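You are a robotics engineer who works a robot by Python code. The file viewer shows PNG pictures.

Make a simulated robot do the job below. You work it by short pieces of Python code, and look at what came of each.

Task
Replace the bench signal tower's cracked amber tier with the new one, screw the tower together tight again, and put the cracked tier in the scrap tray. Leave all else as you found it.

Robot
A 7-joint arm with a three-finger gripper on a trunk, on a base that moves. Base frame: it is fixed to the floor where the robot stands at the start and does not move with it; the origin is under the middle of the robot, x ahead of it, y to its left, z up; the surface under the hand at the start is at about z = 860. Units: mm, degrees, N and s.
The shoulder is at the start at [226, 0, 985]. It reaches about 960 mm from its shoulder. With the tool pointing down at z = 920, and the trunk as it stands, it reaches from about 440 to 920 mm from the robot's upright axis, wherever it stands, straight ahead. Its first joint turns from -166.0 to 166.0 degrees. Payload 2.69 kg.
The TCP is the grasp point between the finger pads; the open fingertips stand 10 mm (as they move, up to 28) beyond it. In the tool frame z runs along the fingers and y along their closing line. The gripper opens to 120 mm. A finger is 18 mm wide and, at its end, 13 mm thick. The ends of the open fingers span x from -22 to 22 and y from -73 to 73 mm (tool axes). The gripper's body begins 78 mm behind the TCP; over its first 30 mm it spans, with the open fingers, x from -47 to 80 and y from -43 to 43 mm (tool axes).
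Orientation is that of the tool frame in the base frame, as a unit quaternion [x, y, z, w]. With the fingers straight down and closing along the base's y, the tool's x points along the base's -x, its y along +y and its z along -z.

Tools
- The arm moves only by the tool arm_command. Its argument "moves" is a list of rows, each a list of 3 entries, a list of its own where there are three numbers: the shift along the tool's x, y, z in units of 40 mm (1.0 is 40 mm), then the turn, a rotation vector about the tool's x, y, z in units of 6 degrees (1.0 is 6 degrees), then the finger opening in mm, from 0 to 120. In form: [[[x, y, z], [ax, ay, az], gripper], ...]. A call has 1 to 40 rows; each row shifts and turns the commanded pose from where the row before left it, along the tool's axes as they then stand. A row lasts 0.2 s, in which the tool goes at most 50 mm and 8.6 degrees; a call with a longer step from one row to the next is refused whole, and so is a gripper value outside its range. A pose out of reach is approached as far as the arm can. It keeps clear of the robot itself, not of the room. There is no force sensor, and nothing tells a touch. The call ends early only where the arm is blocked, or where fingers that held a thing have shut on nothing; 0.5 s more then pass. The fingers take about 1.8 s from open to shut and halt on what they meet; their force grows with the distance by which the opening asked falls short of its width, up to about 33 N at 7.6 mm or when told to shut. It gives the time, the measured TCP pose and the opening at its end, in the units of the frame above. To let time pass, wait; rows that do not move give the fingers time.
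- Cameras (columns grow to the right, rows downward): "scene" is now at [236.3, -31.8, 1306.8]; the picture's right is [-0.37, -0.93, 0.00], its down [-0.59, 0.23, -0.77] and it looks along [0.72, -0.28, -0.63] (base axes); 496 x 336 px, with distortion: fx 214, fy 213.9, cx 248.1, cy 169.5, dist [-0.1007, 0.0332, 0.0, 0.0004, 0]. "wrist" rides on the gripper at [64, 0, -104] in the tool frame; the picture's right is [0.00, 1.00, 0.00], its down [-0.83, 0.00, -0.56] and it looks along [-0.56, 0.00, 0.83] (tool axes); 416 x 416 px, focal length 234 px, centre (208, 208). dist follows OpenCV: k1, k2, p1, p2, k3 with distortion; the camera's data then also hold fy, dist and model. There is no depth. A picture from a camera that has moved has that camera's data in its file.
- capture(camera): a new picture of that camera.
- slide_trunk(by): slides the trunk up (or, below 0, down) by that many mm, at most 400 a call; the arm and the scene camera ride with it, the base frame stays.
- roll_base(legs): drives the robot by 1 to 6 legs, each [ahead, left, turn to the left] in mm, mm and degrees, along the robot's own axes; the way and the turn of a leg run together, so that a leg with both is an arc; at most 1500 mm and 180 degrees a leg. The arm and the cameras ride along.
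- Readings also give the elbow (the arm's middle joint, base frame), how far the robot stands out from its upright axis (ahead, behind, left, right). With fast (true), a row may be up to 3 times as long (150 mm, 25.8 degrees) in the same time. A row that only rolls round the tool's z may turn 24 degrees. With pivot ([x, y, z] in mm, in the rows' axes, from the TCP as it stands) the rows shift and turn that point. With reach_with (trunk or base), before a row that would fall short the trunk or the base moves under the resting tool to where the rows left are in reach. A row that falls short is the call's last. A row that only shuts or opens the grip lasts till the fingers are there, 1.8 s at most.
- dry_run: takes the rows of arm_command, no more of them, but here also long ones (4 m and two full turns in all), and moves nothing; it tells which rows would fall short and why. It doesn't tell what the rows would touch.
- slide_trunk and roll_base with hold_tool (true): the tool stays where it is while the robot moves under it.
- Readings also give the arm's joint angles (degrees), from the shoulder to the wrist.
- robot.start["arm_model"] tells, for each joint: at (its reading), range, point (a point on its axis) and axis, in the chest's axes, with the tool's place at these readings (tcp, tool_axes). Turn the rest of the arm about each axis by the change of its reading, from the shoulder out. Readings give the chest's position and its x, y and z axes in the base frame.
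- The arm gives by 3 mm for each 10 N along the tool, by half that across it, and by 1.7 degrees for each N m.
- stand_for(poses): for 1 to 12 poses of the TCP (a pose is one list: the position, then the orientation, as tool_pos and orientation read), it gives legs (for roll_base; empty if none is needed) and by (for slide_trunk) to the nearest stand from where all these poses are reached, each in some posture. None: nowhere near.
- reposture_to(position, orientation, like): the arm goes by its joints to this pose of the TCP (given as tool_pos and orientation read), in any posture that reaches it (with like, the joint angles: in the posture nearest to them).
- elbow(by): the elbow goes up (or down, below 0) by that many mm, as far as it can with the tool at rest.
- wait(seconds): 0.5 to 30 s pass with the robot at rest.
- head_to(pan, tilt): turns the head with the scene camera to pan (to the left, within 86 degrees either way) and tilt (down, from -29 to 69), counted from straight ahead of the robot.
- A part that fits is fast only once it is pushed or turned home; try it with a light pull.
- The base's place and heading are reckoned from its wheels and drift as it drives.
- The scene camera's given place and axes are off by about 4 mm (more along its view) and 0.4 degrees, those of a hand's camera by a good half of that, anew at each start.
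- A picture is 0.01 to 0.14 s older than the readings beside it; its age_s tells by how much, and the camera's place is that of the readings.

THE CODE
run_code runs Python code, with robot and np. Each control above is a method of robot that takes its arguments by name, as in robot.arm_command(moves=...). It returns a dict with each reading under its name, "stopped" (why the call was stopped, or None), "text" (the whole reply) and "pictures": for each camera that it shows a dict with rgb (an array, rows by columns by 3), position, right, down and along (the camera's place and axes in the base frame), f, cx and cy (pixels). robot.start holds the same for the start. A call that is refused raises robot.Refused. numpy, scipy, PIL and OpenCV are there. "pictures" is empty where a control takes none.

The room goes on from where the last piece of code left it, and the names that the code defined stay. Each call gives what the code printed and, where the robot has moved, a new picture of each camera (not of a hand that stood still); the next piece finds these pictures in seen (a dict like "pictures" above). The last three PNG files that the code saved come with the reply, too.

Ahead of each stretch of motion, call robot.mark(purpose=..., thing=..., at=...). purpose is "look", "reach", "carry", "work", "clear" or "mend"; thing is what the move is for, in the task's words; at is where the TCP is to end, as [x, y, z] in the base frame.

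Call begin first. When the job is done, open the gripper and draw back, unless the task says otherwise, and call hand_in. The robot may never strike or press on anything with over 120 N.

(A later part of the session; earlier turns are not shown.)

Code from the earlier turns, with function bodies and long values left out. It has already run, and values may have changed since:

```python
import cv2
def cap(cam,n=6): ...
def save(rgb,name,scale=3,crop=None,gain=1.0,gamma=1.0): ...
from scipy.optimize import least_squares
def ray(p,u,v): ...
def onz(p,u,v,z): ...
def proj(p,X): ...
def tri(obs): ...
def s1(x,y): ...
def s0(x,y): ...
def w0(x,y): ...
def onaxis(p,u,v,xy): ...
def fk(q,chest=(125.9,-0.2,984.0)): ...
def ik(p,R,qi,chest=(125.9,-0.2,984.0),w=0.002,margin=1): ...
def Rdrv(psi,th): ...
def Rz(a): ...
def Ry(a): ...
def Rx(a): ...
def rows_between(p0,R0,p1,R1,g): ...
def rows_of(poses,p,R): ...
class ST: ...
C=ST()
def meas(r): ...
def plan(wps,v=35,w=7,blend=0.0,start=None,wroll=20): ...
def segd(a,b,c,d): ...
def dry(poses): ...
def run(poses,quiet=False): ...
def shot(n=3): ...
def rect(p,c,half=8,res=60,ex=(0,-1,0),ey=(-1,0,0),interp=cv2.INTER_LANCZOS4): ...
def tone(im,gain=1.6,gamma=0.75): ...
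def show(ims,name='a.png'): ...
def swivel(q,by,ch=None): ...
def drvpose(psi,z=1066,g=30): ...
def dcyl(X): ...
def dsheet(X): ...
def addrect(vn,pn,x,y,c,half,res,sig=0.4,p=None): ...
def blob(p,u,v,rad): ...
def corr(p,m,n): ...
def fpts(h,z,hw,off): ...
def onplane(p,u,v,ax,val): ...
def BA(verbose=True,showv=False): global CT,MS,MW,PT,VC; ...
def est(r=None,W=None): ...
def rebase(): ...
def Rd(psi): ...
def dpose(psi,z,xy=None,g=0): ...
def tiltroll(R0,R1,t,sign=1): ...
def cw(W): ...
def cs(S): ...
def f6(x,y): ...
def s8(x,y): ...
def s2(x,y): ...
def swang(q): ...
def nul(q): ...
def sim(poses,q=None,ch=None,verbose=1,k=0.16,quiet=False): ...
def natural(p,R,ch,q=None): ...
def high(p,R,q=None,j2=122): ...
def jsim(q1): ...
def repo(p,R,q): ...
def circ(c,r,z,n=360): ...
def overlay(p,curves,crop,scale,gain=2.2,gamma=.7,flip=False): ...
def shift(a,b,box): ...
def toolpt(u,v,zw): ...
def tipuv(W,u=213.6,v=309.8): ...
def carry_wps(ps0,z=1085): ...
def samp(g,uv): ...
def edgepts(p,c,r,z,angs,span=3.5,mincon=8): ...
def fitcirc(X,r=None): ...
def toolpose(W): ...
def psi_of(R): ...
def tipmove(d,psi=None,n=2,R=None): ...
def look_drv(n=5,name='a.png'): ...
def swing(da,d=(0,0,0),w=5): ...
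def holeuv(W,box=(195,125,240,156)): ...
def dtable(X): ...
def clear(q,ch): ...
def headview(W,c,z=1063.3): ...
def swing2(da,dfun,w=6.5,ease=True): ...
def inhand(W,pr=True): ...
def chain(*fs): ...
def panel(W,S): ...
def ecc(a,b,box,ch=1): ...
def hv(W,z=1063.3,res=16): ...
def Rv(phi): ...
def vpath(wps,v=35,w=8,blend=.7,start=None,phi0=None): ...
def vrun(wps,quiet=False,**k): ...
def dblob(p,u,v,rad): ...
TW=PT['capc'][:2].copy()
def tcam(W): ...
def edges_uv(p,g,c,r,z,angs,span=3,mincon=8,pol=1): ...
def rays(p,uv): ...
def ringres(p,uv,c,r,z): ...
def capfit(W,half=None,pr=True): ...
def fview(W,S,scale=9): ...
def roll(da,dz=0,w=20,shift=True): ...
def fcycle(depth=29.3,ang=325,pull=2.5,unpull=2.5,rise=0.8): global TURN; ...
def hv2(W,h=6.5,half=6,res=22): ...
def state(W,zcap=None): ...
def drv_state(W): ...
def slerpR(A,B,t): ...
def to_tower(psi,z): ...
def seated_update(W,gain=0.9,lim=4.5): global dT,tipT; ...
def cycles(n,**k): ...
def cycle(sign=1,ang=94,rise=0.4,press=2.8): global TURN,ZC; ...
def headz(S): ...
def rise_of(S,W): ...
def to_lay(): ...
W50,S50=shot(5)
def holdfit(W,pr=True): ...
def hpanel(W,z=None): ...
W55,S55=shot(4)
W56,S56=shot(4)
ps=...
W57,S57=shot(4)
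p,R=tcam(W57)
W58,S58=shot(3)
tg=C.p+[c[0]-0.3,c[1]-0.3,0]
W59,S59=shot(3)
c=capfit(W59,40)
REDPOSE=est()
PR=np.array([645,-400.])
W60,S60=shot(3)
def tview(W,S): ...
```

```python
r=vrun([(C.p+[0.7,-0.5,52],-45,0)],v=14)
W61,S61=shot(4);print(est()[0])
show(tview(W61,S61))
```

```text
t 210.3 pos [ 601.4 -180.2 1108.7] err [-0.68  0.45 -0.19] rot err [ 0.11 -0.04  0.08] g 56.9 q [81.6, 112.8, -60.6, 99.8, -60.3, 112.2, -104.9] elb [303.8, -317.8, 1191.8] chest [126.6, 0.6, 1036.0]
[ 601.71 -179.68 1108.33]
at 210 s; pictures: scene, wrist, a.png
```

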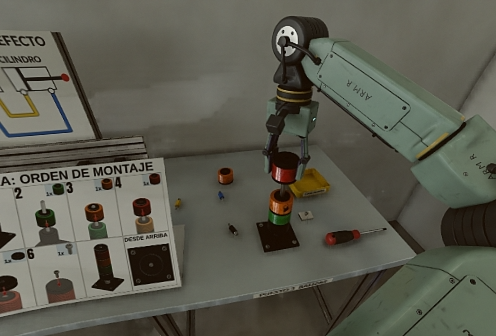

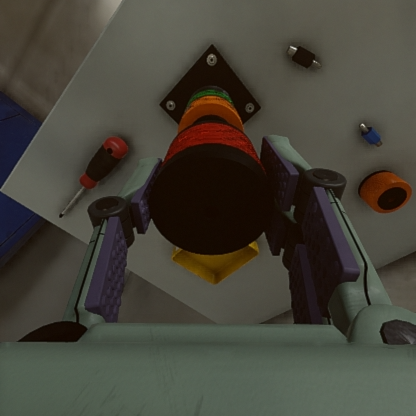

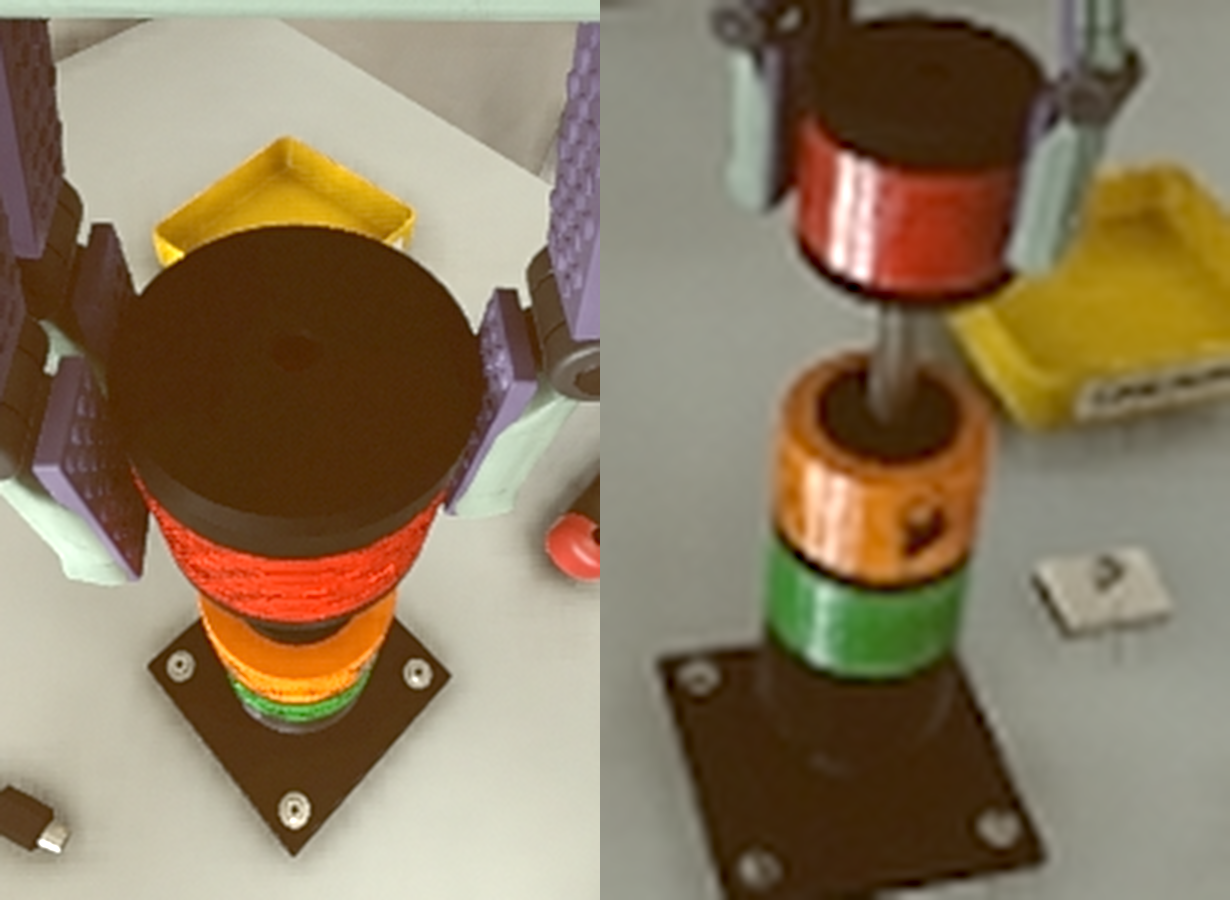

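```python
rebase();C.phi=-45
ps=vpath([(C.p+[12,-70,4],-45,0),([PR[0],PR[1]+10,1020],-45,0),([*PR,950],-45,0),([*PR,904],-45,0)],v=30,blend=.7)
sim(ps,verbose=0);r=run(ps)
W62,S62=shot(4);rebase();print(C.p)
s=cs(S62)
show(overlay(s,[circ(TW,6,z,14) for z in (1013,1053)],(255,160,310,235),12,1.4))
```

```text
12 [ 645. -400.  904.] [  85.   95.  -80.   82.  -87.  101. -137.] e0.0 elb [ 293. -353. 1072.] tow 110 sheet 76
   min clear [76.55 76.4 ] max err 0.0
t 213.3 pos [ 644.7 -400.9  902.4] err [-0.3 -0.9 -1.6] rot err [-0.04 -0.11 -0.28] g 56.9 q [85.5, 99.8, -86.0, 82.4, -80.9, 95.2, -137.1] elb [286.7, -350.7, 1099.9] chest [126.6, 0.6, 1036.1]
[ 644.89 -400.47  902.16]
at 213 s; pictures: scene, wrist, a.png
```

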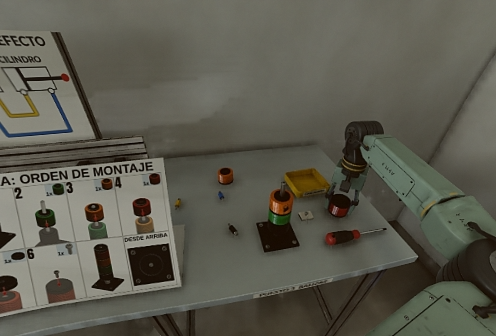

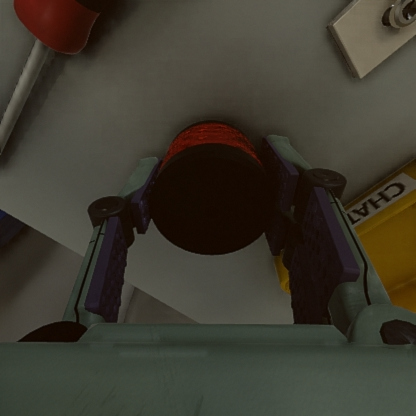

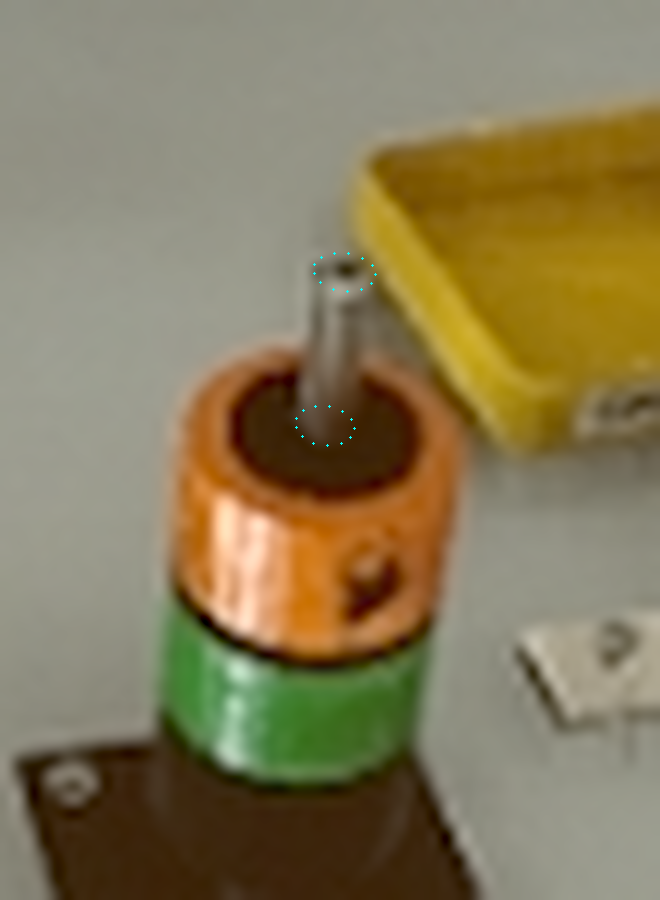

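```python
p=np.r_[C.p[:2],894.8]
r=run([(p+[0,0,3],C.R,0),(p,C.R,0)]);REDDOWN=est();print(REDDOWN[0])
robot.mark(purpose="clear",thing="red tier with the cap",at=[*PR,970])
r=run([(p,C.R,76)])
W63,S63=shot(2)
robot.mark(purpose="reach",thing="cracked amber tier",at=[*TW,1008])
ps=vpath([(C.p+[0,0,75],-45,76),([640,-370,1050],-45,76),([612,-250,1100],-45,76),([*TW,1100],-45,76),([*TW,1080],-45,76)],v=32,blend=.6)
r=run(ps)
W64,S64=shot(4);print(est()[0])
show(overlay(cw(W64),[circ(TW,6,1053,24),circ(TW,20,1013,60)],(130,30,290,215),5,2.2,flip=True))
```

```text
t 213.9 pos [ 645.2 -402.   899.3] err [ 0.31 -1.53  4.5 ] rot err [ 0.04 -0.03 -0.29] g 56.9 q [85.5, 99.4, -86.2, 82.3, -81.1, 94.9, -137.2] elb [290.1, -351.4, 1095.7] chest [126.4, 0.7, 1036.2]
[ 645.16 -401.41  898.54]
t 214.7 pos [ 644.1 -402.2  895.7] err [-0.79 -1.73  0.9 ] rot err [ 0.04 -0.03 -0.29] g 75.5 q [85.6, 99.2, -86.4, 82.5, -81.3, 94.6, -137.1] elb [288.1, -351.6, 1097.6] chest [126.6, 0.6, 1036.0]
t 217.7 pos [ 603.  -181.3 1082.6] err [-0.47 -0.26  2.6 ] rot err [-0.19 -0.17 -0.43] g 75.5 q [83.4, 112.5, -63.6, 102.9, -60.9, 108.3, -105.0] elb [292.2, -320.6, 1190.5] chest [126.7, 0.5, 1035.6]
[ 603.21 -181.62 1082.58]
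at 218 s; pictures: scene, wrist, a.png
```

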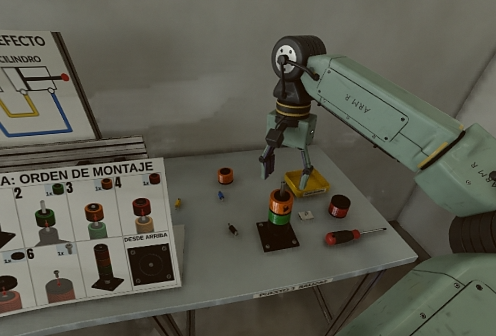

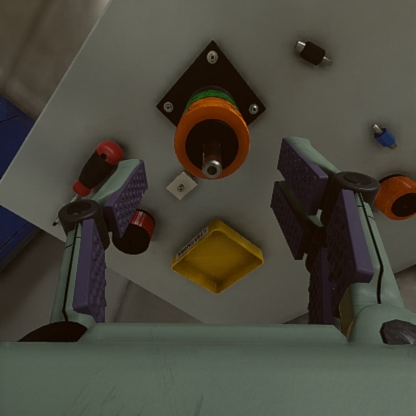

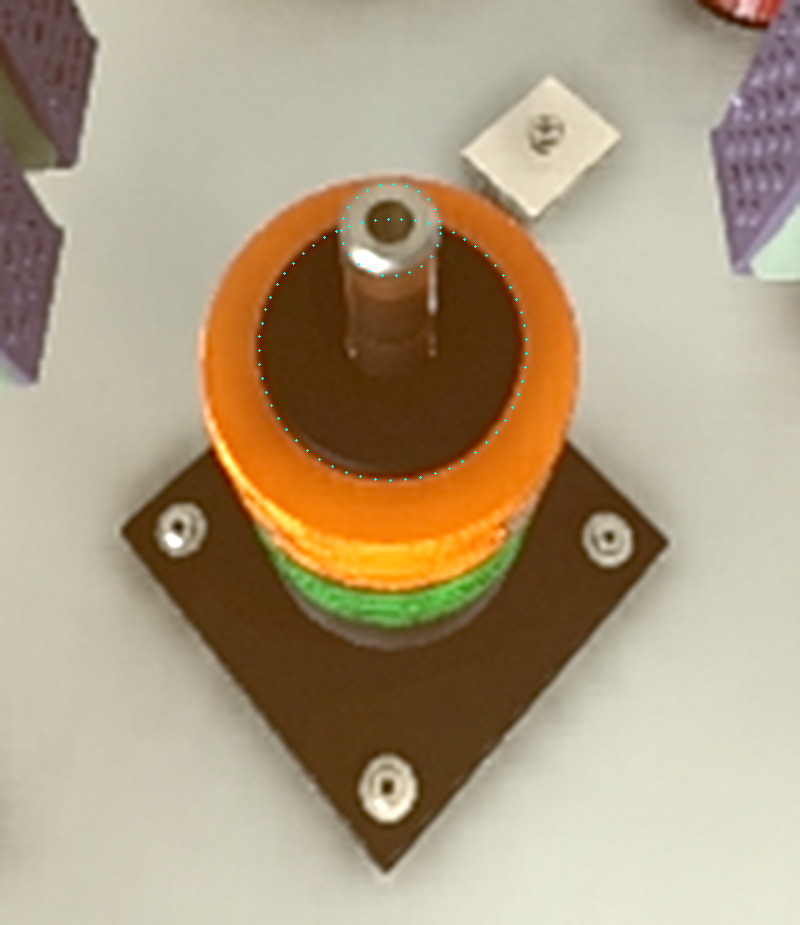

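```python
def discfit(W,z,c0=None,r=20.0,angs=None,pr=True):
    """dark disc on a tier's top, level TCP frame"""
    p,R=tcam(W);tp=(toolpose(W)[0]+W['meas'][0])/2;c=np.r_[TW if c0 is None else c0,z]-tp;f=np.degrees(np.arctan2(-R[1,0],-R[0,0]))
    angs=np.arange(35,326,4.) if angs is None else angs
    for it in range(2):
        uv=edges_uv(p,W['rgb'][...,0].astype(float),c,r,c[2],f+angs,span=4 if it==0 else 2,mincon=12)
        s=least_squares(lambda x:ringres(p,uv,x,x[2],c[2]),[c[0],c[1],r],loss='cauchy',f_scale=.15);c=np.r_[s.x[:2],c[2]]
    if pr:print('disc rel',c,'tool',R.T@c,'r %.2f n %d res %.2f'%(s.x[2],len(uv),np.median(np.abs(s.fun))))
    return c
c=discfit(W64,1013)
print('tray',[tri([(cw(W64),*a),(cw(W50),*b)])[0] for a,b in [((217,218),(130,173)),((171,268),(42,164)),((217,294),(55,228)),((264,258),(132,234))]])
rebase();C.phi=-45
r=vrun([(np.r_[C.p[:2]+c[:2],1008.5],-45,70)],v=24)
W65,S65=shot(3);c=discfit(W65,1013);assert np.linalg.norm(c[:2])<4
tg=C.p+[c[0]*.7,c[1]*.7,0]
r=run([(tg,C.R,66),(tg,C.R,0)]);W66,S66=shot(3);c=discfit(W66,1013);AMBPOSE=est();print(AMBPOSE[0])
robot.mark(purpose="carry",thing="cracked amber tier",at=[800,-358,901])
r=run([(C.p+[0,0,3],C.R,0),(C.p+[0,0,10],C.R,0)])
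W67,S67=shot(3);print(est()[0])
assert est()[0][2]-AMBPOSE[0][2]>7
r=vrun([(C.p+[0,0,92],-45,0)],v=18)
W68,S68=shot(3);print(est()[0])
show(tview(W68,S68))
```

```text
disc rel [  0.45   0.86 -69.57] tool [ 0.56  0.97 69.57] r 20.11 n 73 res 0.08
tray [array([ 728.98, -291.39,  877.45]), array([ 734.65, -418.7 ,  894.67]), array([ 889.54, -446.65,  858.59]), array([ 837.05, -282.6 ,  900.14])]
t 219.1 pos [ 605.  -180.  1007.8] err [ 1.34  0.75 -0.7 ] rot err [0.49 0.29 0.08] g 69.6 q [84.6, 107.4, -69.5, 110.2, -65.5, 102.1, -103.6] elb [288.2, -333.7, 1153.8] chest [125.6, 0.5, 1034.3]
disc rel [-1.98 -0.85  5.59] tool [ 0.86 -1.99 -5.59] r 20.07 n 73 res 0.17
t 220.3 pos [ 602.3 -180.6 1008.4] err [ 0.02  0.75 -0.1 ] rot err [0.49 0.29 0.08] g 56.6 q [85.1, 107.3, -69.3, 110.6, -65.5, 102.2, -103.6] elb [289.4, -334.8, 1154.1] chest [125.6, 0.5, 1034.3]
disc rel [ 0.38 -0.45  5.32] tool [-0.55 -0.04 -5.33] r 20.12 n 73 res 0.18
[ 602.19 -180.46 1007.63]
t 221.2 pos [ 602.5 -181.3 1018.7] err [0.22 0.05 0.2 ] rot err [0.49 0.29 0.08] g 56.6 q [84.8, 107.9, -68.5, 109.6, -64.8, 103.0, -103.9] elb [288.3, -334.3, 1157.0] chest [125.6, 0.5, 1034.3]
[ 602.54 -180.54 1017.73]
t 223.0 pos [ 601.9 -181.8 1110.7] err [-0.38 -0.45  0.2 ] rot err [0.49 0.29 0.08] g 56.6 q [81.8, 113.3, -61.2, 98.9, -59.7, 112.1, -105.8] elb [302.3, -312.9, 1194.2] chest [125.6, -0.1, 1035.8]
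[ 602.73 -181.14 1109.49]
at 223 s; pictures: scene, wrist, a.png
```

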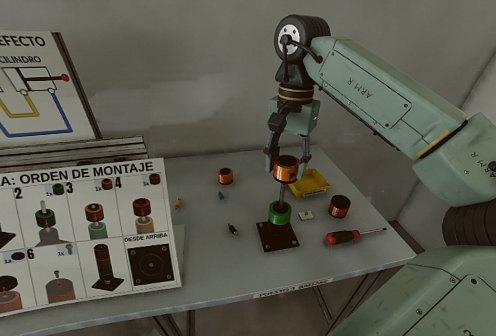

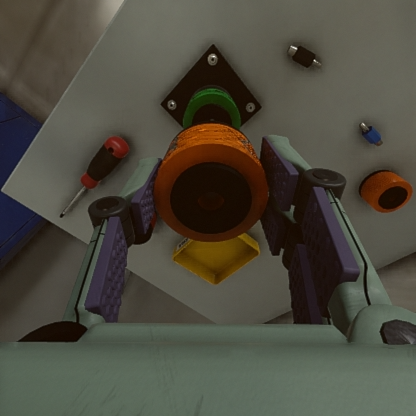

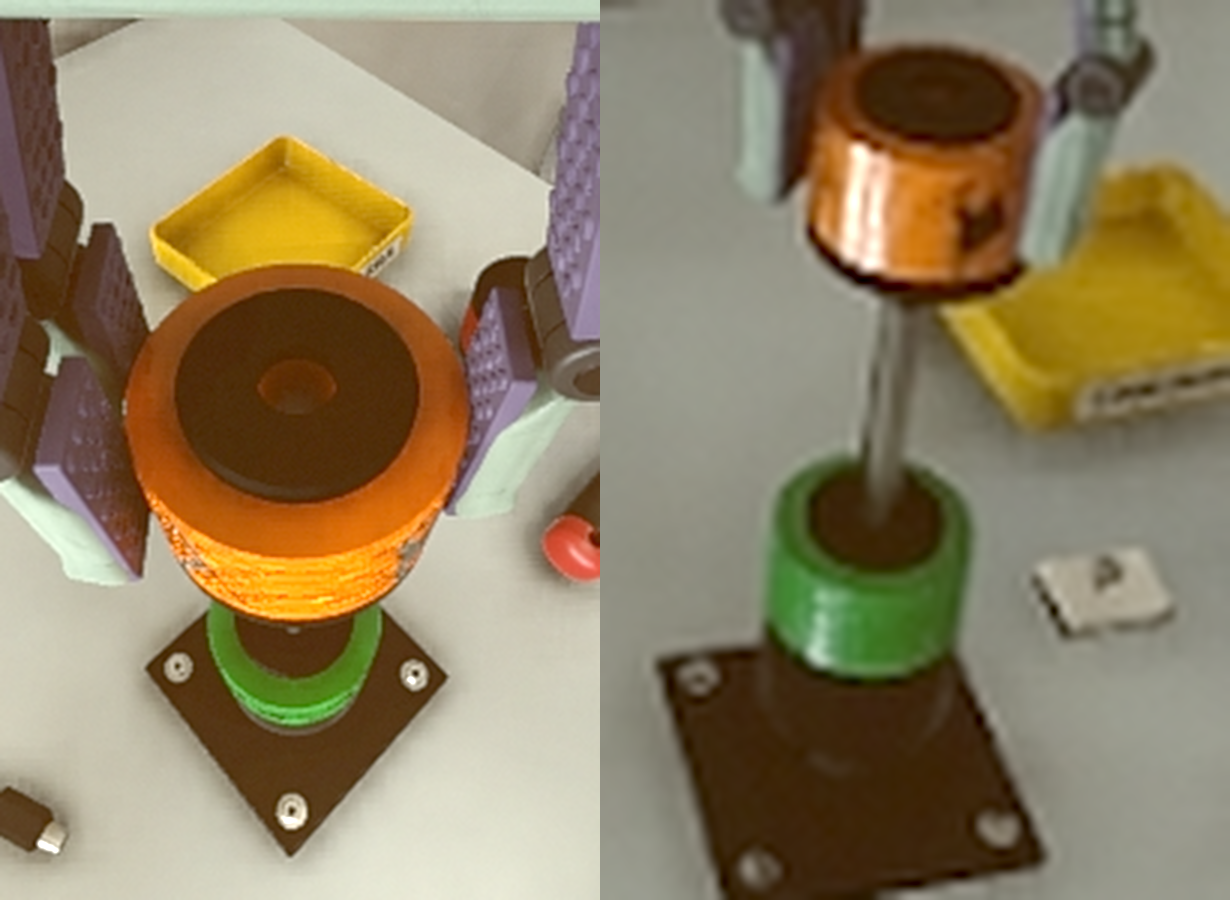

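```python
print([onz(cw(W64),*a,888) for a in [(217,218),(171,268),(217,294),(264,258)]])
TR=np.mean([onz(cw(W64),*a,888) for a in [(217,218),(171,268),(217,294),(264,258)]],0);TR2=np.mean([onz(cw(W50),*a,888) for a in [(130,173),(42,164),(55,228),(132,234)]],0);print(TR,TR2)
TR=(TR+TR2)[:2]/2
rebase();C.phi=-45
ps=vpath([(C.p+[55,-50,2],-45,0),([TR[0]-15,TR[1]+15,1020],-45,0),([*TR,945],-45,0)],v=32,blend=.7)
sim(ps,verbose=0);d=dry(ps+[(np.r_[TR,898],Rv(-45),0)]);print(d);assert d.startswith('every')
r=run(ps)
W69,S69=shot(3);print(est()[0])
show(overlay(cw(W69),[circ(TR,29,863,60)],(60,20,360,320),3,2.2,flip=True))
```

```text
[array([ 722.66, -286.09,  888.  ]), array([ 745.07, -425.85,  888.  ]), array([ 860.11, -418.98,  888.  ]), array([ 845.15, -288.36,  888.  ])]
[ 793.25 -354.82  888.  ] [ 792.36 -355.98  888.  ]
11 [ 793. -355.  945.] [  57.  101.  -84.   49.  -86.  102. -142.] e0.0 elb [ 448. -277. 1105.] tow 79 sheet 117
   min clear [ 77.29 117.4 ] max err 0.0
every row is in reach
t 225.9 pos [ 792.3 -356.6  944.3] err [-0.5 -1.2 -0.7] rot err [-0.15 -0.06  0.08] g 56.6 q [57.1, 100.7, -84.1, 49.1, -85.9, 101.2, -142.2] elb [448.0, -274.0, 1103.9] chest [125.5, -0.1, 1035.9]
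[ 792.63 -356.12  944.4 ]
at 226 s; pictures: scene, wrist, a.png
```

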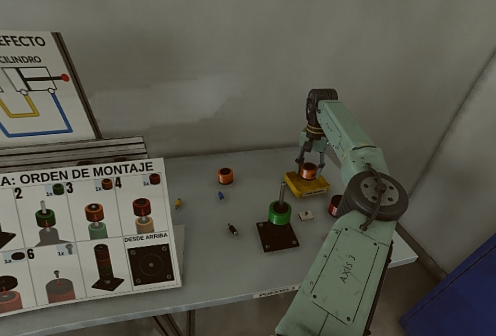

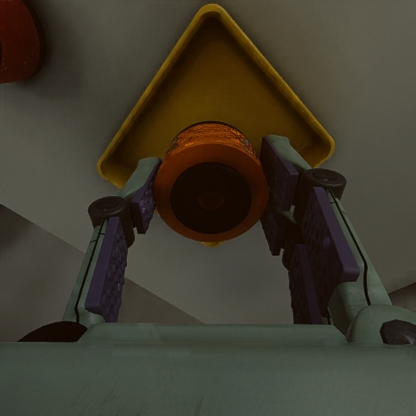

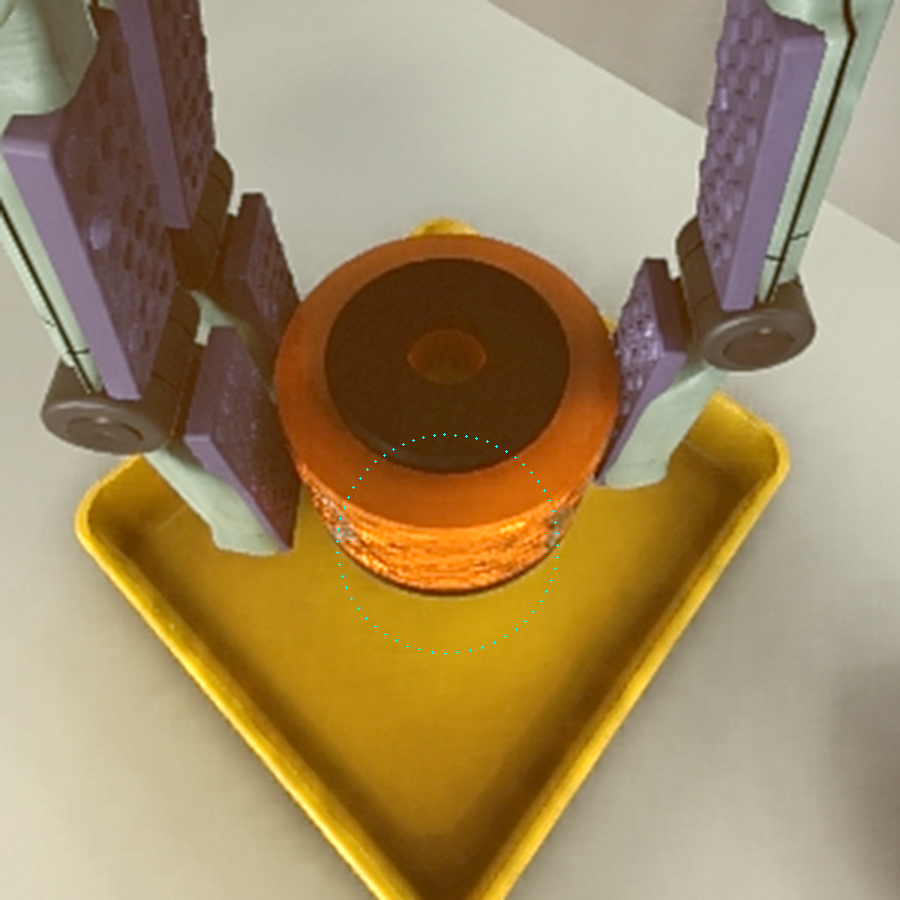

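```python
rebase();C.phi=-45
p=np.r_[C.p[:2],899.3]
r=run([(p+[0,0,z],Rv(-45),0) for z in (36,20,8,2.5,0)]);print(est()[0])
robot.mark(purpose="clear",thing="cracked amber tier",at=[*TR,970])
r=run([(p,C.R,72)])
RODONLY=True
def dcyl(X):
    d=np.linalg.norm(X[:,:2]-TW,axis=1);f=lambda r,z:np.hypot(np.maximum(d-r,0),np.maximum(X[:,2]-z,0))
    return np.minimum(f(6,1056),f(29,1015)) if RODONLY else f(29,1066)
NEW=PT['newtop'].copy()
for phi in (-45,):
    ps=vpath([(C.p+[0,0,75],-45,72),([860,-200,1010],phi,78),([NEW[0]-3,NEW[1]-10,1000],phi,78),([*NEW[:2],950],phi,78),([*NEW[:2],897],phi,78)],v=32)
    sim(ps,verbose=1,k=.1)
qh=high(np.r_[NEW[:2],940],Rv(-45));print(qh,fk(qh,C.r['chest position'])[2][3],clear(qh,C.r['chest position']))
```

```text
t 227.1 pos [ 792.9 -356.   902.3] err [0.27 0.12 3.  ] rot err [ 0.32 -0.13 -0.43] g 56.6 q [58.6, 97.3, -85.3, 52.4, -86.8, 98.1, -140.3] elb [439.4, -285.0, 1083.9] chest [125.4, -0.0, 1036.0]
[ 792.44 -356.03  902.1 ]
t 227.9 pos [ 792.9 -355.1  900.6] err [0.27 1.02 1.3 ] rot err [ 0.32 -0.13 -0.43] g 72.3 q [58.7, 97.2, -85.4, 52.5, -86.8, 97.9, -140.2] elb [441.0, -286.4, 1084.5] chest [125.6, -0.1, 1035.8]
0 [ 793. -356.  915.] [  58.   99.  -85.   51.  -86.   99. -141.] e0.0 elb [ 443. -284. 1092.] tow 99 sheet 88
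1 [ 793. -355.  946.] [  57.  101.  -85.   49.  -85.  101. -142.] e0.0 elb [ 448. -276. 1109.] tow 100 sheet 118
2 [ 797. -346.  970.] [  55.  103.  -85.   47.  -84.  103. -142.] e0.0 elb [ 454. -267. 1121.] tow 98 sheet 142
3 [ 807. -323.  981.] [  53.  104.  -84.   47.  -83.  104. -140.] e0.0 elb [ 462. -258. 1127.] tow 90 sheet 154
4 [ 819. -295.  988.] [  51.  105.  -84.   47.  -83.  104. -137.] e0.0 elb [ 473. -247. 1131.] tow 79 sheet 161
5 [ 831. -267.  995.] [  48.  105.  -84.   46.  -83.  105. -135.] e0.0 elb [ 484. -233. 1135.] tow 67 sheet 167
6 [ 844. -238. 1001.] [  45.  106.  -84.   45.  -82.  105. -133.] e0.0 elb [ 496. -217. 1138.] tow 55 sheet 174
7 [ 855. -209. 1006.] [  41.  106.  -84.   44.  -82.  106. -131.] e0.0 elb [ 508. -201. 1141.] tow 45 sheet 179
8 [ 864. -179. 1008.] [  38.  107.  -85.   43.  -82.  106. -128.] e0.0 elb [ 517. -186. 1142.] tow 37 sheet 180
9 [ 872. -149. 1006.] [  36.  106.  -85.   44.  -82.  105. -125.] e0.0 elb [ 525. -174. 1141.] tow 32 sheet 178
10 [ 879. -118. 1003.] [  33.  106.  -85.   44.  -82.  105. -122.] e0.0 elb [ 533. -160. 1140.] tow 27 sheet 175
11 [885. -92. 995.] [  31.  106.  -85.   44.  -82.  104. -120.] e0.0 elb [ 540. -148. 1136.] tow 23 sheet 168
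12 [888. -77. 974.] [  31.  104.  -86.   47.  -83.  103. -118.] e0.0 elb [ 543. -147. 1126.] tow 14 sheet 147
13 [890. -72. 944.] [  31.  102.  -86.   50.  -83.  100. -116.] e0.0 elb [ 544. -154. 1111.] tow 1 sheet 117
14 [890. -70. 913.] [  33.   99.  -87.   52.  -84.   98. -115.] e0.0 elb [ 544. -161. 1096.] tow -11 sheet 85
15 [890. -70. 897.] [  33.   98.  -88.   53.  -85.   96. -114.] e0.0 elb [ 544. -164. 1088.] tow -15 sheet 69
   min clear [-15.11  69.4 ] max err 0.0
[  22.32  121.73 -139.39   49.9   -34.08   81.07 -127.05] [ 530.6  -100.5  1202.39] (np.float64(98.7683047334761), np.float64(112.40004397261396))
at 228 s; pictures: scene, wrist
```

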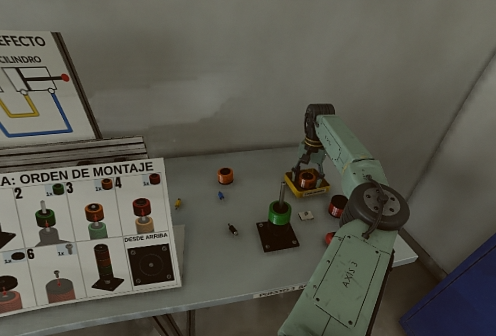

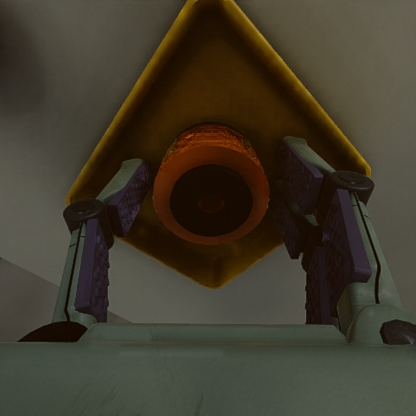

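```python
r=vrun([(C.p+[0,0,55],-45,72),(C.p+[5,15,95],-45,78)],v=30,blend=.4)
W70,S70=shot(2)
tg=np.r_[NEW[:2],942.];qh=high(tg,Rv(-45));jsim(qh);print();jsim(swivel(qh,-35))
```

```text
t 229.3 pos [ 795.3 -342.7  995.2] err [-2.33 -1.58  0.9 ] rot err [ 0.27 -0.24 -0.43] g 78.4 q [54.3, 104.9, -82.9, 44.7, -84.0, 105.3, -142.4] elb [456.7, -262.1, 1131.5] chest [125.6, -0.1, 1035.8]
[ 795. -343.  997.] tow 99 sheet 169
[ 825. -286.  985.] tow 78 sheet 157
[ 847. -233.  972.] tow 65 sheet 145
[ 863. -184.  961.] tow 61 sheet 133
[ 874. -141.  951.] tow 66 sheet 123
[ 883. -103.  944.] tow 78 sheet 117
[890. -70. 942.] tow 96 sheet 114

[ 795. -343.  997.] tow 99 sheet 169
[ 822. -296.  989.] tow 80 sheet 161
[ 844. -250.  980.] tow 65 sheet 152
[ 862. -203.  970.] tow 54 sheet 143
[ 875. -157.  961.] tow 48 sheet 133
[ 884. -113.  951.] tow 48 sheet 124
[890. -70. 942.] tow 53 sheet 114
at 229 s; pictures: scene, wrist
```

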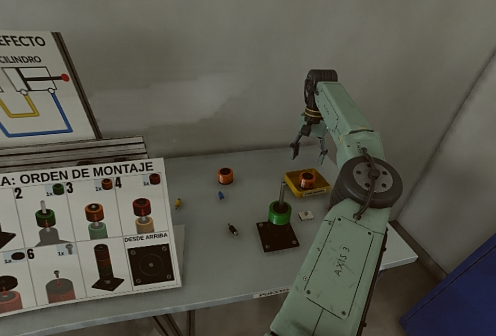

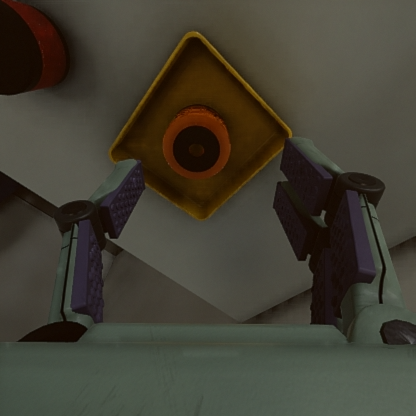

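```python
robot.mark(purpose="reach",thing="new amber tier",at=[NEW[0],NEW[1],898])
tg=np.r_[NEW[:2],948.];qh=high(tg,Rv(-45))
r=repo(tg,Rv(-45),qh)
W71,S71=shot(3);c=discfit(W71,NEW[2],NEW[:2]);print(est()[0],clear(C.r['joint angles'],C.r['chest position']))
rebase();C.phi=-45
tg=np.r_[C.p[:2]+c[:2],898.0]
ps=[(C.p+(tg-C.p)*.62,Rv(-45),76),(tg,Rv(-45),72)]
sim(ps+[(tg+[0,0,z],Rv(-45),0) for z in (6,30,70,110)],k=.12)
```

```text
None t 231.1 pos [889.6 -70.8 947.2] err [-0.5  -0.58 -0.8 ] rot err [-0.02  0.26 -0.03] g 78.4 q [28.6, 114.4, -115.2, 49.0, -55.5, 88.9, -120.4] elb [535.7, -130.0, 1170.5] chest [125.6, -0.1, 1035.9]
disc rel [ -0.83  -0.4  -44.7 ] tool [ 0.3  -0.75 44.7 ] r 20.13 n 73 res 0.12
[890.15 -70.06 947.25] (np.float64(59.43005949492837), np.float64(120.16806800325821))
0 [890. -70. 917.] [  31.  111. -111.   52.  -61.   87. -118.] e0.0 elb [ 536. -146. 1152.] tow 39 sheet 89
1 [889. -70. 898.] [  32.  108. -108.   54.  -65.   87. -117.] e0.0 elb [ 537. -154. 1137.] tow 24 sheet 70
2 [889. -70. 904.] [  32.  107. -105.   53.  -68.   89. -116.] e0.0 elb [ 538. -155. 1132.] tow 20 sheet 76
3 [889. -70. 928.] [  32.  107. -101.   51.  -70.   92. -117.] e0.0 elb [ 538. -152. 1136.] tow 24 sheet 100
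4 [889. -70. 968.] [  30.  109.  -98.   47.  -71.   97. -118.] e0.0 elb [ 539. -142. 1147.] tow 35 sheet 140
5 [ 889.  -70. 1008.] [  28.  111.  -95.   41.  -72.  102. -121.] e0.0 elb [ 542. -125. 1159.] tow 49 sheet 154
   min clear [19.98 70.4 ] max err 0.0
at 231 s; pictures: scene, wrist
```

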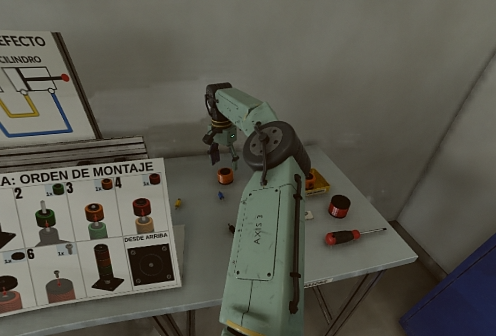

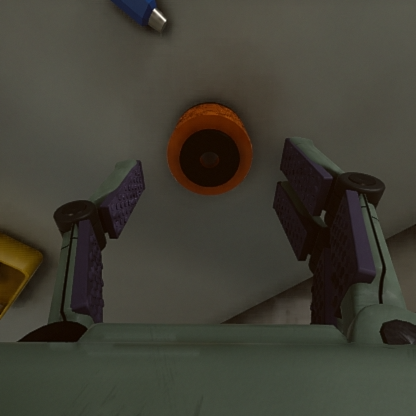

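```python
r=run(ps)
W72,S72=shot(3);c=discfit(W72,NEW[2],NEW[:2]);print(est()[0],clear(C.r['joint angles'],C.r['chest position']))
assert np.linalg.norm(c[:2])<4
r=run([(C.p,C.R,0)])
W73,S73=shot(3);c=discfit(W73,NEW[2],NEW[:2]);NEWPOSE=est();print(NEWPOSE[0])
ps=vpath([(C.p+[-3,0,70],-45,0),([820,-90,1075],-45,0),([720,-135,1118],-45,0),([*TW,1118],-45,0),([*TW,1104],-45,0)],v=34,blend=.6)
sim(ps,verbose=2,k=.12);print(dry(ps))
```

```text
t 231.9 pos [888.6 -70.3 900. ] err [-0.72  0.16  2.  ] rot err [-0.02  0.26 -0.03] g 72.3 q [30.8, 110.4, -112.9, 53.5, -60.0, 85.2, -117.7] elb [533.7, -147.3, 1149.2] chest [125.6, -0.1, 1035.5]
disc rel [ 0.33 -0.48  2.94] tool [-0.57 -0.12 -2.94] r 20.36 n 73 res 0.15
[888.76 -70.6  899.63] (np.float64(35.24231150632606), np.float64(71.7857091132264))
t 232.8 pos [888.7 -70.5 900.1] err [-0.62 -0.04  2.1 ] rot err [-0.19 -0.17 -0.18] g 57.1 q [31.2, 110.6, -112.9, 54.2, -60.2, 84.6, -117.4] elb [535.7, -147.6, 1152.1] chest [125.6, -0.1, 1035.4]
disc rel [ 0.08 -0.03  3.28] tool [-0.09  0.04 -3.28] r 20.29 n 69 res 0.15
[888.89 -70.39 899.3 ]
0 [889. -70. 914.] [  31.  110. -108.   53.  -63.   88. -117.] e0.0 elb [ 536. -150. 1146.] tow 33 sheet 87
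2 [879. -73. 977.] [  32.  111. -100.   51.  -67.   96. -117.] e0.0 elb [ 529. -151. 1161.] tow 48 sheet 149
4 [ 847.  -82. 1032.] [  38.  114.  -92.   56.  -69.  102. -115.] e0.0 elb [ 507. -174. 1181.] tow 74 sheet 157
6 [ 807.  -96. 1079.] [  44.  116.  -84.   63.  -69.  107. -112.] e0.0 elb [ 481. -199. 1197.] tow 104 sheet 148
8 [ 753. -120. 1104.] [  54.  116.  -75.   73.  -68.  111. -108.] e0.0 elb [ 441. -239. 1200.] tow 140 sheet 152
10 [ 696. -144. 1118.] [  63.  114.  -66.   83.  -67.  114. -105.] e0.0 elb [ 400. -276. 1192.] tow 122 sheet 171
12 [ 636. -168. 1118.] [  74.  112.  -61.   93.  -64.  115. -104.] e0.0 elb [ 346. -306. 1187.] tow 98 sheet 200
14 [ 603. -181. 1104.] [  80.  109.  -59.  100.  -63.  115. -103.] e0.0 elb [ 315. -323. 1173.] tow 81 sheet 216
   min clear [33.08 86.52] max err 0.0
every row is in reach
at 233 s; pictures: scene, wrist
```

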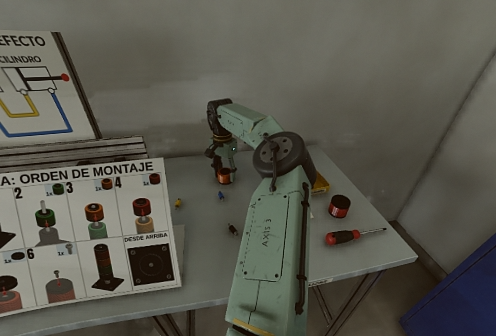

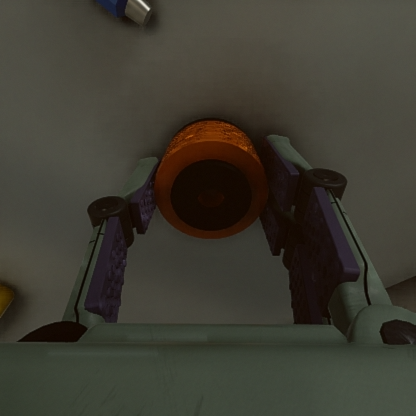

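```python
import inspect
robot.mark(purpose="carry",thing="new amber tier",at=[float(TW[0]),float(TW[1]),1010])
run(ps)
W80,S80=shot(3)
print(W68['meas'],W68['cmd'],toolpose(W68))
print(W80['meas'],W80['cmd'],toolpose(W80))
```

```text
t 236.2 pos [ 600.7 -183.2 1104.4] err [-2.77 -2.16  0.4 ] rot err [-0.04 -0.11 -0.03] g 57.1 q [82.1, 112.5, -61.0, 100.2, -60.8, 111.8, -105.2] elb [301.3, -318.0, 1189.6] chest [126.4, 0.0, 1035.0]
(array([ 601.9, -181.8, 1110.7]), array([[-0.71,  0.71, -0.01],
       [ 0.71,  0.71,  0.01],
       [ 0.01,  0.  , -1.  ]])) (array([ 602.28, -181.35, 1110.5 ]), array([[-0.71,  0.71,  0.  ],
       [ 0.71,  0.71,  0.  ],
       [ 0.  ,  0.  , -1.  ]])) (array([ 603.73, -180.55, 1108.39]), array([[-0.71,  0.7 , -0.  ],
       [ 0.7 ,  0.71,  0.01],
       [ 0.01,  0.  , -1.  ]]))
(array([ 600.7, -183.2, 1104.4]), array([[-0.71,  0.71,  0.  ],
       [ 0.71,  0.71, -0.  ],
       [-0.  ,  0.  , -1.  ]])) (array([ 603.47, -181.04, 1104.  ]), array([[-0.71,  0.71,  0.  ],
       [ 0.71,  0.71,  0.  ],
       [ 0.  ,  0.  , -1.  ]])) (array([ 602.12, -182.57, 1102.39]), array([[-0.71,  0.7 ,  0.  ],
       [ 0.7 ,  0.71, -0.  ],
       [-0.  ,  0.  , -1.  ]]))
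at 236 s; pictures: scene, wrist
```

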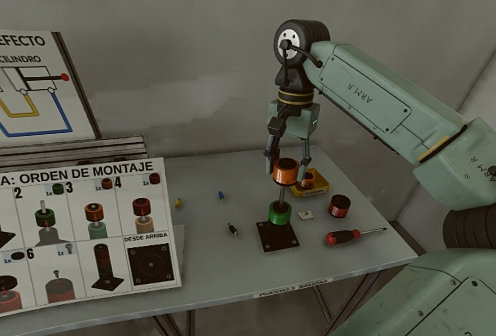

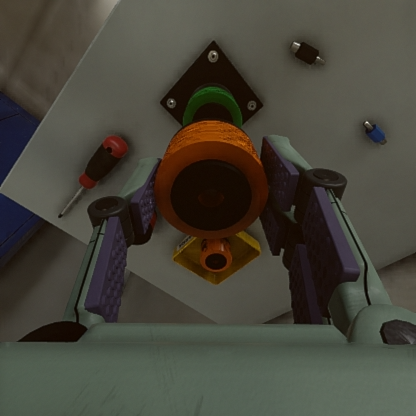

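```python
def big(rgb,crop,scale=5,gain=1.6,gamma=.7):
    im=rgb[crop[1]:crop[3],crop[0]:crop[2]]
    im=np.clip(im.astype(np.float32)*gain/255,0,1)**gamma*255
    return np.clip(cv2.resize(im,None,fx=scale,fy=scale,interpolation=cv2.INTER_LANCZOS4),0,255).astype(np.uint8)
show([big(W68['rgb'],(145,30,285,250)),big(W80['rgb'],(145,30,285,250))],'a.png')
show([big(S80['rgb'],(250,140,330,260),8)],'b.png')
```

```text
at 236 s; pictures: a.png, b.png
```

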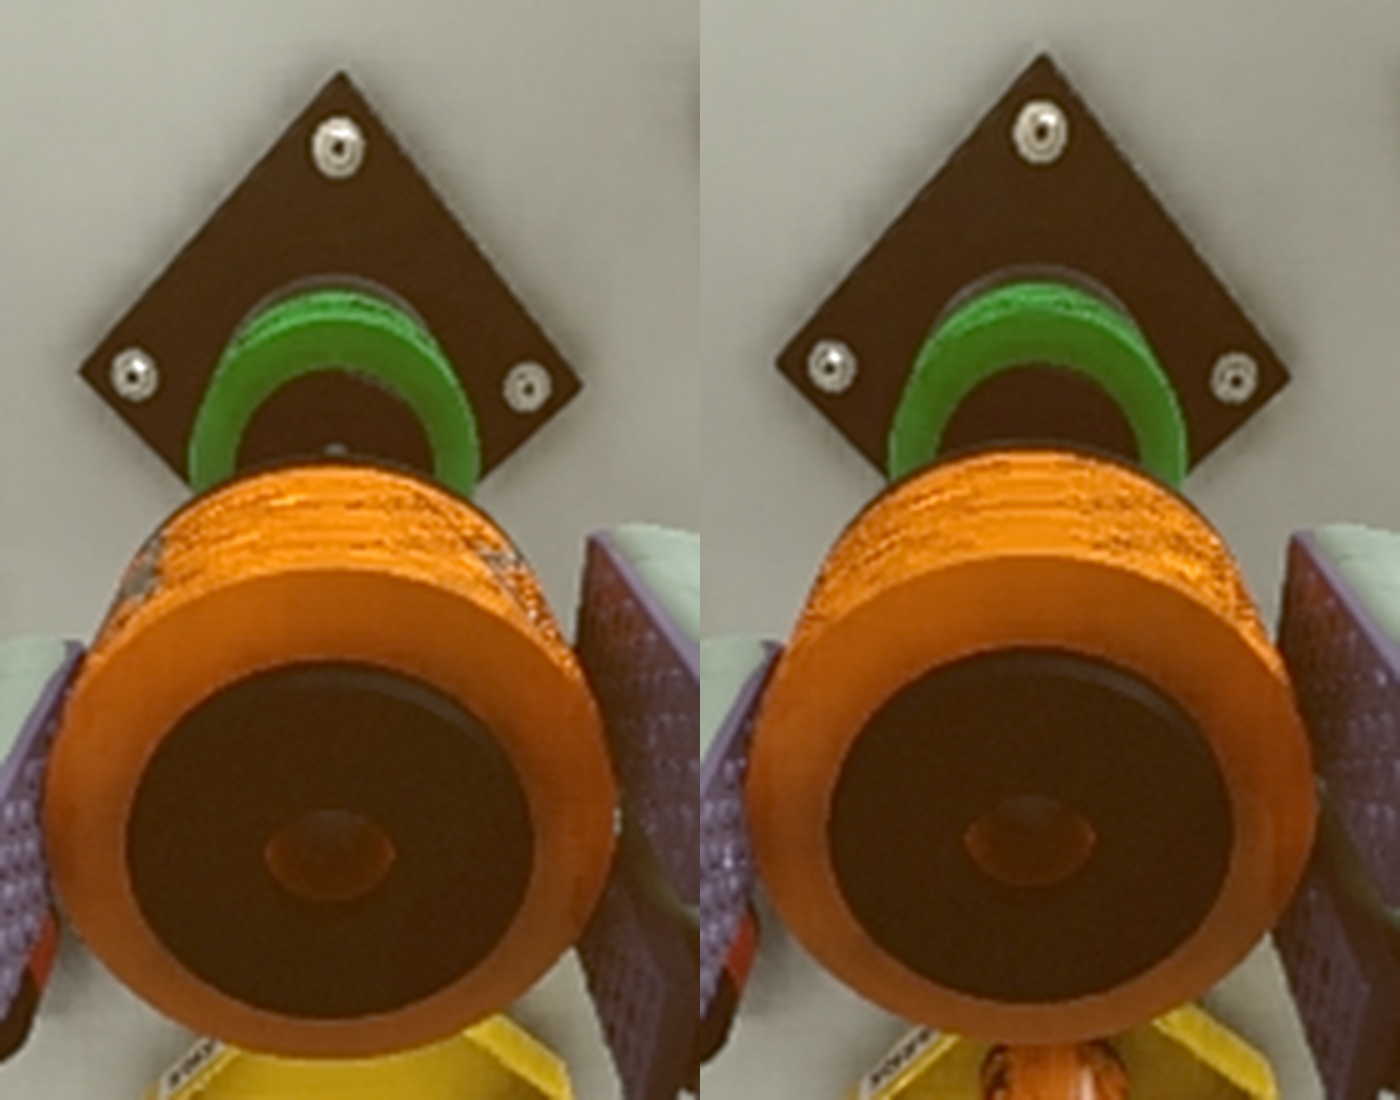

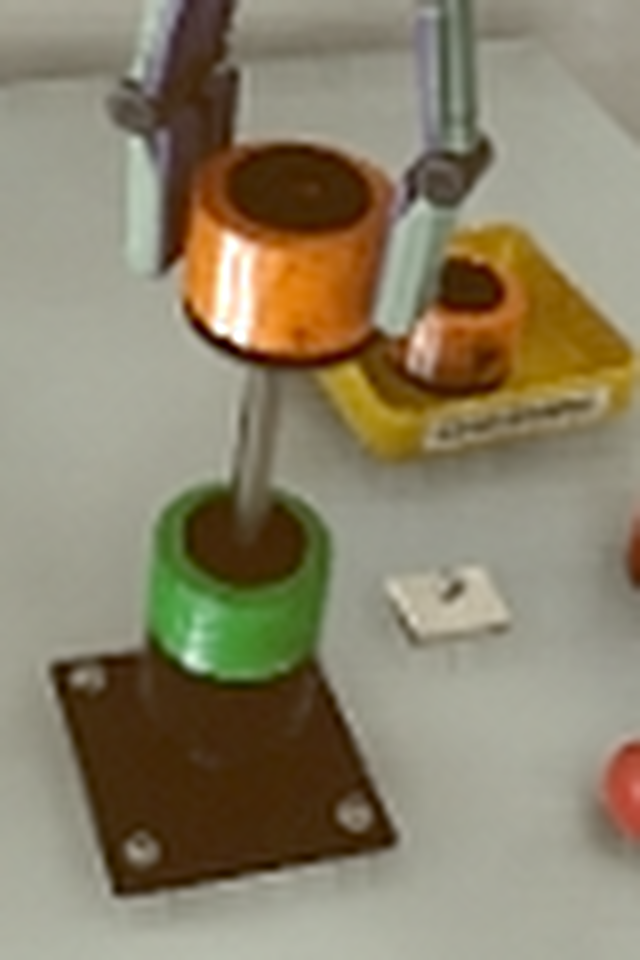

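```python
def screws3(W,guess=None):
    p,R=tcam(W);tp=(toolpose(W)[0]+W['meas'][0])/2
    out=[];uvs=[]
    for dx,dy in [(-1,1),(-1,-1),(1,1)]:
        X=np.r_[TW+np.array([dx,dy])*38,868]-tp
        u,v=proj(p,X);uvs.append((u,v))
    return uvs
print(screws3(W68),screws3(W80))
for W in (W67,W68,W80):
    tp=(toolpose(W)[0]+W['meas'][0])/2
    print('tp',tp)
    discfit(W,tp[2]+3,tp[:2])
    try: discfit(W,973,angs=np.arange(-75,76,3.))
    except Exception as e: print(e)
```

```text
[(np.float64(210.93066504489684), np.float64(59.60528790288362)), (np.float64(171.19587649882416), np.float64(105.94045192931002)), (np.float64(249.84136679011348), np.float64(106.35833285599753))] [(np.float64(212.37986424167713), np.float64(57.31276727423332)), (np.float64(171.71853293094983), np.float64(104.88053989037343)), (np.float64(251.995278055725), np.float64(105.18138838569227))]
tp [ 602.62 -180.53 1017.76]
disc rel [ 1.44 -1.45  3.  ] tool [-2.02 -0.02 -3.02] r 20.60 n 73 res 0.17
disc rel [-35955.67  34037.95    -44.76] tool [49500.34  -965.16   422.93] r 49558.00 n 10 res 0.63
tp [ 602.81 -181.18 1109.54]
disc rel [ 1.4  -1.43  3.  ] tool [-1.99 -0.03 -3.01] r 20.62 n 73 res 0.18
disc rel [  -0.9    -3.08 -136.54] tool [ -2.41  -2.95 136.53] r 18.73 n 6 res 0.05
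tp [ 601.41 -182.88 1103.4 ]
disc rel [ 0.21 -0.15  3.  ] tool [-0.27  0.05 -3.  ] r 20.34 n 73 res 0.14
disc rel [   0.89    0.94 -130.4 ] tool [  0.43   0.94 130.4 ] r 19.75 n 5 res 0.04
at 236 s; pictures: none, as the robot has not moved
```

```python
def discfit2(W,z,ch=1,c0=None,r=20.3,angs=None,fixr=True,pol=1,mincon=8):
    p,R=tcam(W);tp=(toolpose(W)[0]+W['meas'][0])/2;c=np.r_[TW if c0 is None else c0,z]-tp;f=np.degrees(np.arctan2(R[1,0],R[0,0]))
    for it in range(3):
        uv=edges_uv(p,W['rgb'][...,ch].astype(float),c,r,c[2],f+angs,span=4 if it==0 else 2.5,mincon=mincon,pol=pol)
        if fixr: s=least_squares(lambda x:ringres(p,uv,x,r,c[2]),c[:2],loss='cauchy',f_scale=.2)
        else: s=least_squares(lambda x:ringres(p,uv,x,x[2],c[2]),[c[0],c[1],r],loss='cauchy',f_scale=.2)
        c=np.r_[s.x[:2],c[2]]
    print('rel',c,'world',c+tp,'x',s.x,'n',len(uv),'res %.2f'%np.median(np.abs(s.fun)))
    return c
for W in (W68,W80):
    for fr in (True,False): discfit2(W,973,angs=np.arange(-75,76,3.),fixr=fr)
    p,R=tcam(W);tp=(toolpose(W)[0]+W['meas'][0])/2
    P=[]
    for u,v in screws3(W):
        u,v=blob(W,u,v,7);P.append(onz(p,u,v,867-tp[2]))
    P=np.array(P);print(P+tp, 'centre',(P[1]+P[2])/2, (P[1]+P[2])/2+tp, np.linalg.norm(P[1]-P[2]))
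    print('tilt',R[:,2], W['meas'][1][:,2])
```

```text
rel [   1.3     0.63 -136.54] world [ 604.11 -180.54  973.  ] x [1.3  0.63] n 51 res 0.22
rel [   0.74    1.32 -136.54] world [ 603.56 -179.85  973.  ] x [ 0.74  1.32 19.66] n 51 res 0.10
[[ 566.62 -141.42  867.  ]
 [ 565.28 -217.6   867.  ]
 [ 643.36 -143.28  867.  ]] centre [   1.5     0.73 -242.54] [ 604.32 -180.44  867.  ] 107.79572446937803
tilt [-0.    0.01 -1.  ] [-0.01  0.01 -1.  ]
rel [   1.28    1.91 -130.4 ] world [ 602.69 -180.98  973.  ] x [1.28 1.91] n 51 res 0.18
rel [   0.72    2.66 -130.4 ] world [ 602.13 -180.22  973.  ] x [ 0.72  2.66 19.54] n 51 res 0.10
[[ 565.27 -141.76  867.  ]
 [ 563.82 -218.01  867.  ]
 [ 641.96 -143.4   867.  ]] centre [   1.48    2.18 -236.4 ] [ 602.89 -180.71  867.  ] 108.04252033526961
tilt [ 0. -0. -1.] [ 0. -0. -1.]
at 236 s; pictures: none, as the robot has not moved
```

```python
rebase()
C.R0=C.R.copy()
print(C.p)
run([(C.p+np.array([1.15,1.85,-7]),Rv(-45),0)])
W81,S81=shot(3)
def axisrel(W,zd=973,ch=1):
    p,R=tcam(W);tp=(toolpose(W)[0]+W['meas'][0])/2;print('tp',tp,'tilt',np.degrees(R[:2,2]),np.degrees(W['meas'][1][:2,2]))
    for fr in (True,False):
        c=discfit2(W,zd,ch=ch,angs=np.arange(-66,67,3.),fixr=fr);print('    tool',(Rv(C.phi).T@c)[:2])
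    P=[]
    for u,v in screws3(W):
        u,v=blob(W,u,v,7);P.append(onz(p,u,v,867-tp[2]))
    P=np.array(P);c=(P[1]+P[2])/2;print('base centre',c,'tool',(Rv(C.phi).T@c)[:2])
axisrel(W81)
```

```text
[ 601.29 -182.96 1103.38]
t 236.7 pos [ 602.7 -180.1 1096.7] err [0.26 1.01 0.32] rot err [-0.19 -0.17 -0.03] g 57.1 q [81.8, 112.0, -61.6, 100.9, -61.1, 111.1, -104.7] elb [300.3, -320.8, 1186.6] chest [126.5, 0.1, 1035.0]
tp [ 604.23 -179.74 1096.08] tilt [ 0.16 -0.05] [ 0.17 -0.19]
rel [  -0.3    -0.51 -123.08] world [ 603.93 -180.25  973.  ] x [-0.3  -0.51] n 45 res 0.19
    tool [-0.15 -0.57]
rel [  -1.15    0.25 -123.08] world [ 603.08 -179.48  973.  ] x [-1.15  0.25 19.33] n 45 res 0.06
    tool [ 0.99 -0.64]
base centre [  -0.18   -0.58 -229.08] tool [-0.28 -0.54]
at 237 s; pictures: scene, wrist
```

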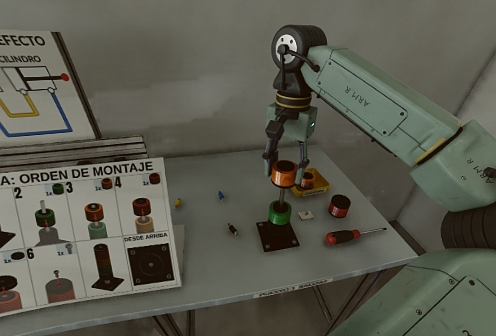

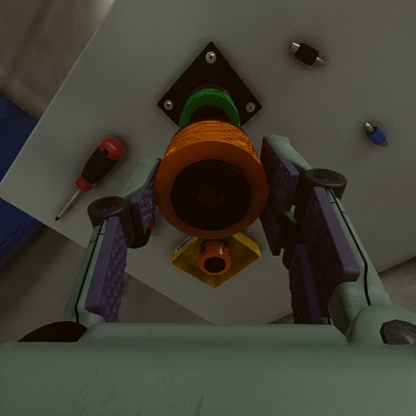

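```python
p0=C.p.copy()
run([(p0+np.array([-.4,-.4,-3]),Rv(-45),0),(p0+np.array([-.4,-.4,-6.5]),Rv(-45),0),(p0+np.array([-.4,-.4,-10]),Rv(-45),0)])
W82,S82=shot(3)
axisrel(W82);tp=(toolpose(W82)[0]+W82['meas'][0])/2;discfit(W82,tp[2]+3,tp[:2])
```

```text
t 237.8 pos [ 602.9 -179.9 1087.2] err [0.86 1.61 0.82] rot err [-0.04 -0.11 -0.03] g 57.1 q [82.1, 111.2, -62.1, 102.2, -61.7, 110.4, -104.3] elb [301.7, -319.6, 1179.7] chest [126.4, 0.1, 1035.0]
tp [ 603.71 -179.95 1086.96] tilt [0.17 0.02] [ 0.11 -0.04]
rel [   0.04   -0.57 -113.96] world [ 603.75 -180.53  973.  ] x [ 0.04 -0.57] n 45 res 0.20
    tool [-0.43 -0.37]
rel [  -0.7     0.2  -113.96] world [ 603.01 -179.76  973.  ] x [-0.7   0.2  19.43] n 45 res 0.09
    tool [ 0.63 -0.35]
base centre [   0.19   -0.6  -219.96] tool [-0.56 -0.29]
disc rel [ 0.21 -0.16  3.  ] tool [-0.26  0.04 -3.  ] r 20.33 n 73 res 0.14
at 238 s; pictures: scene, wrist
```

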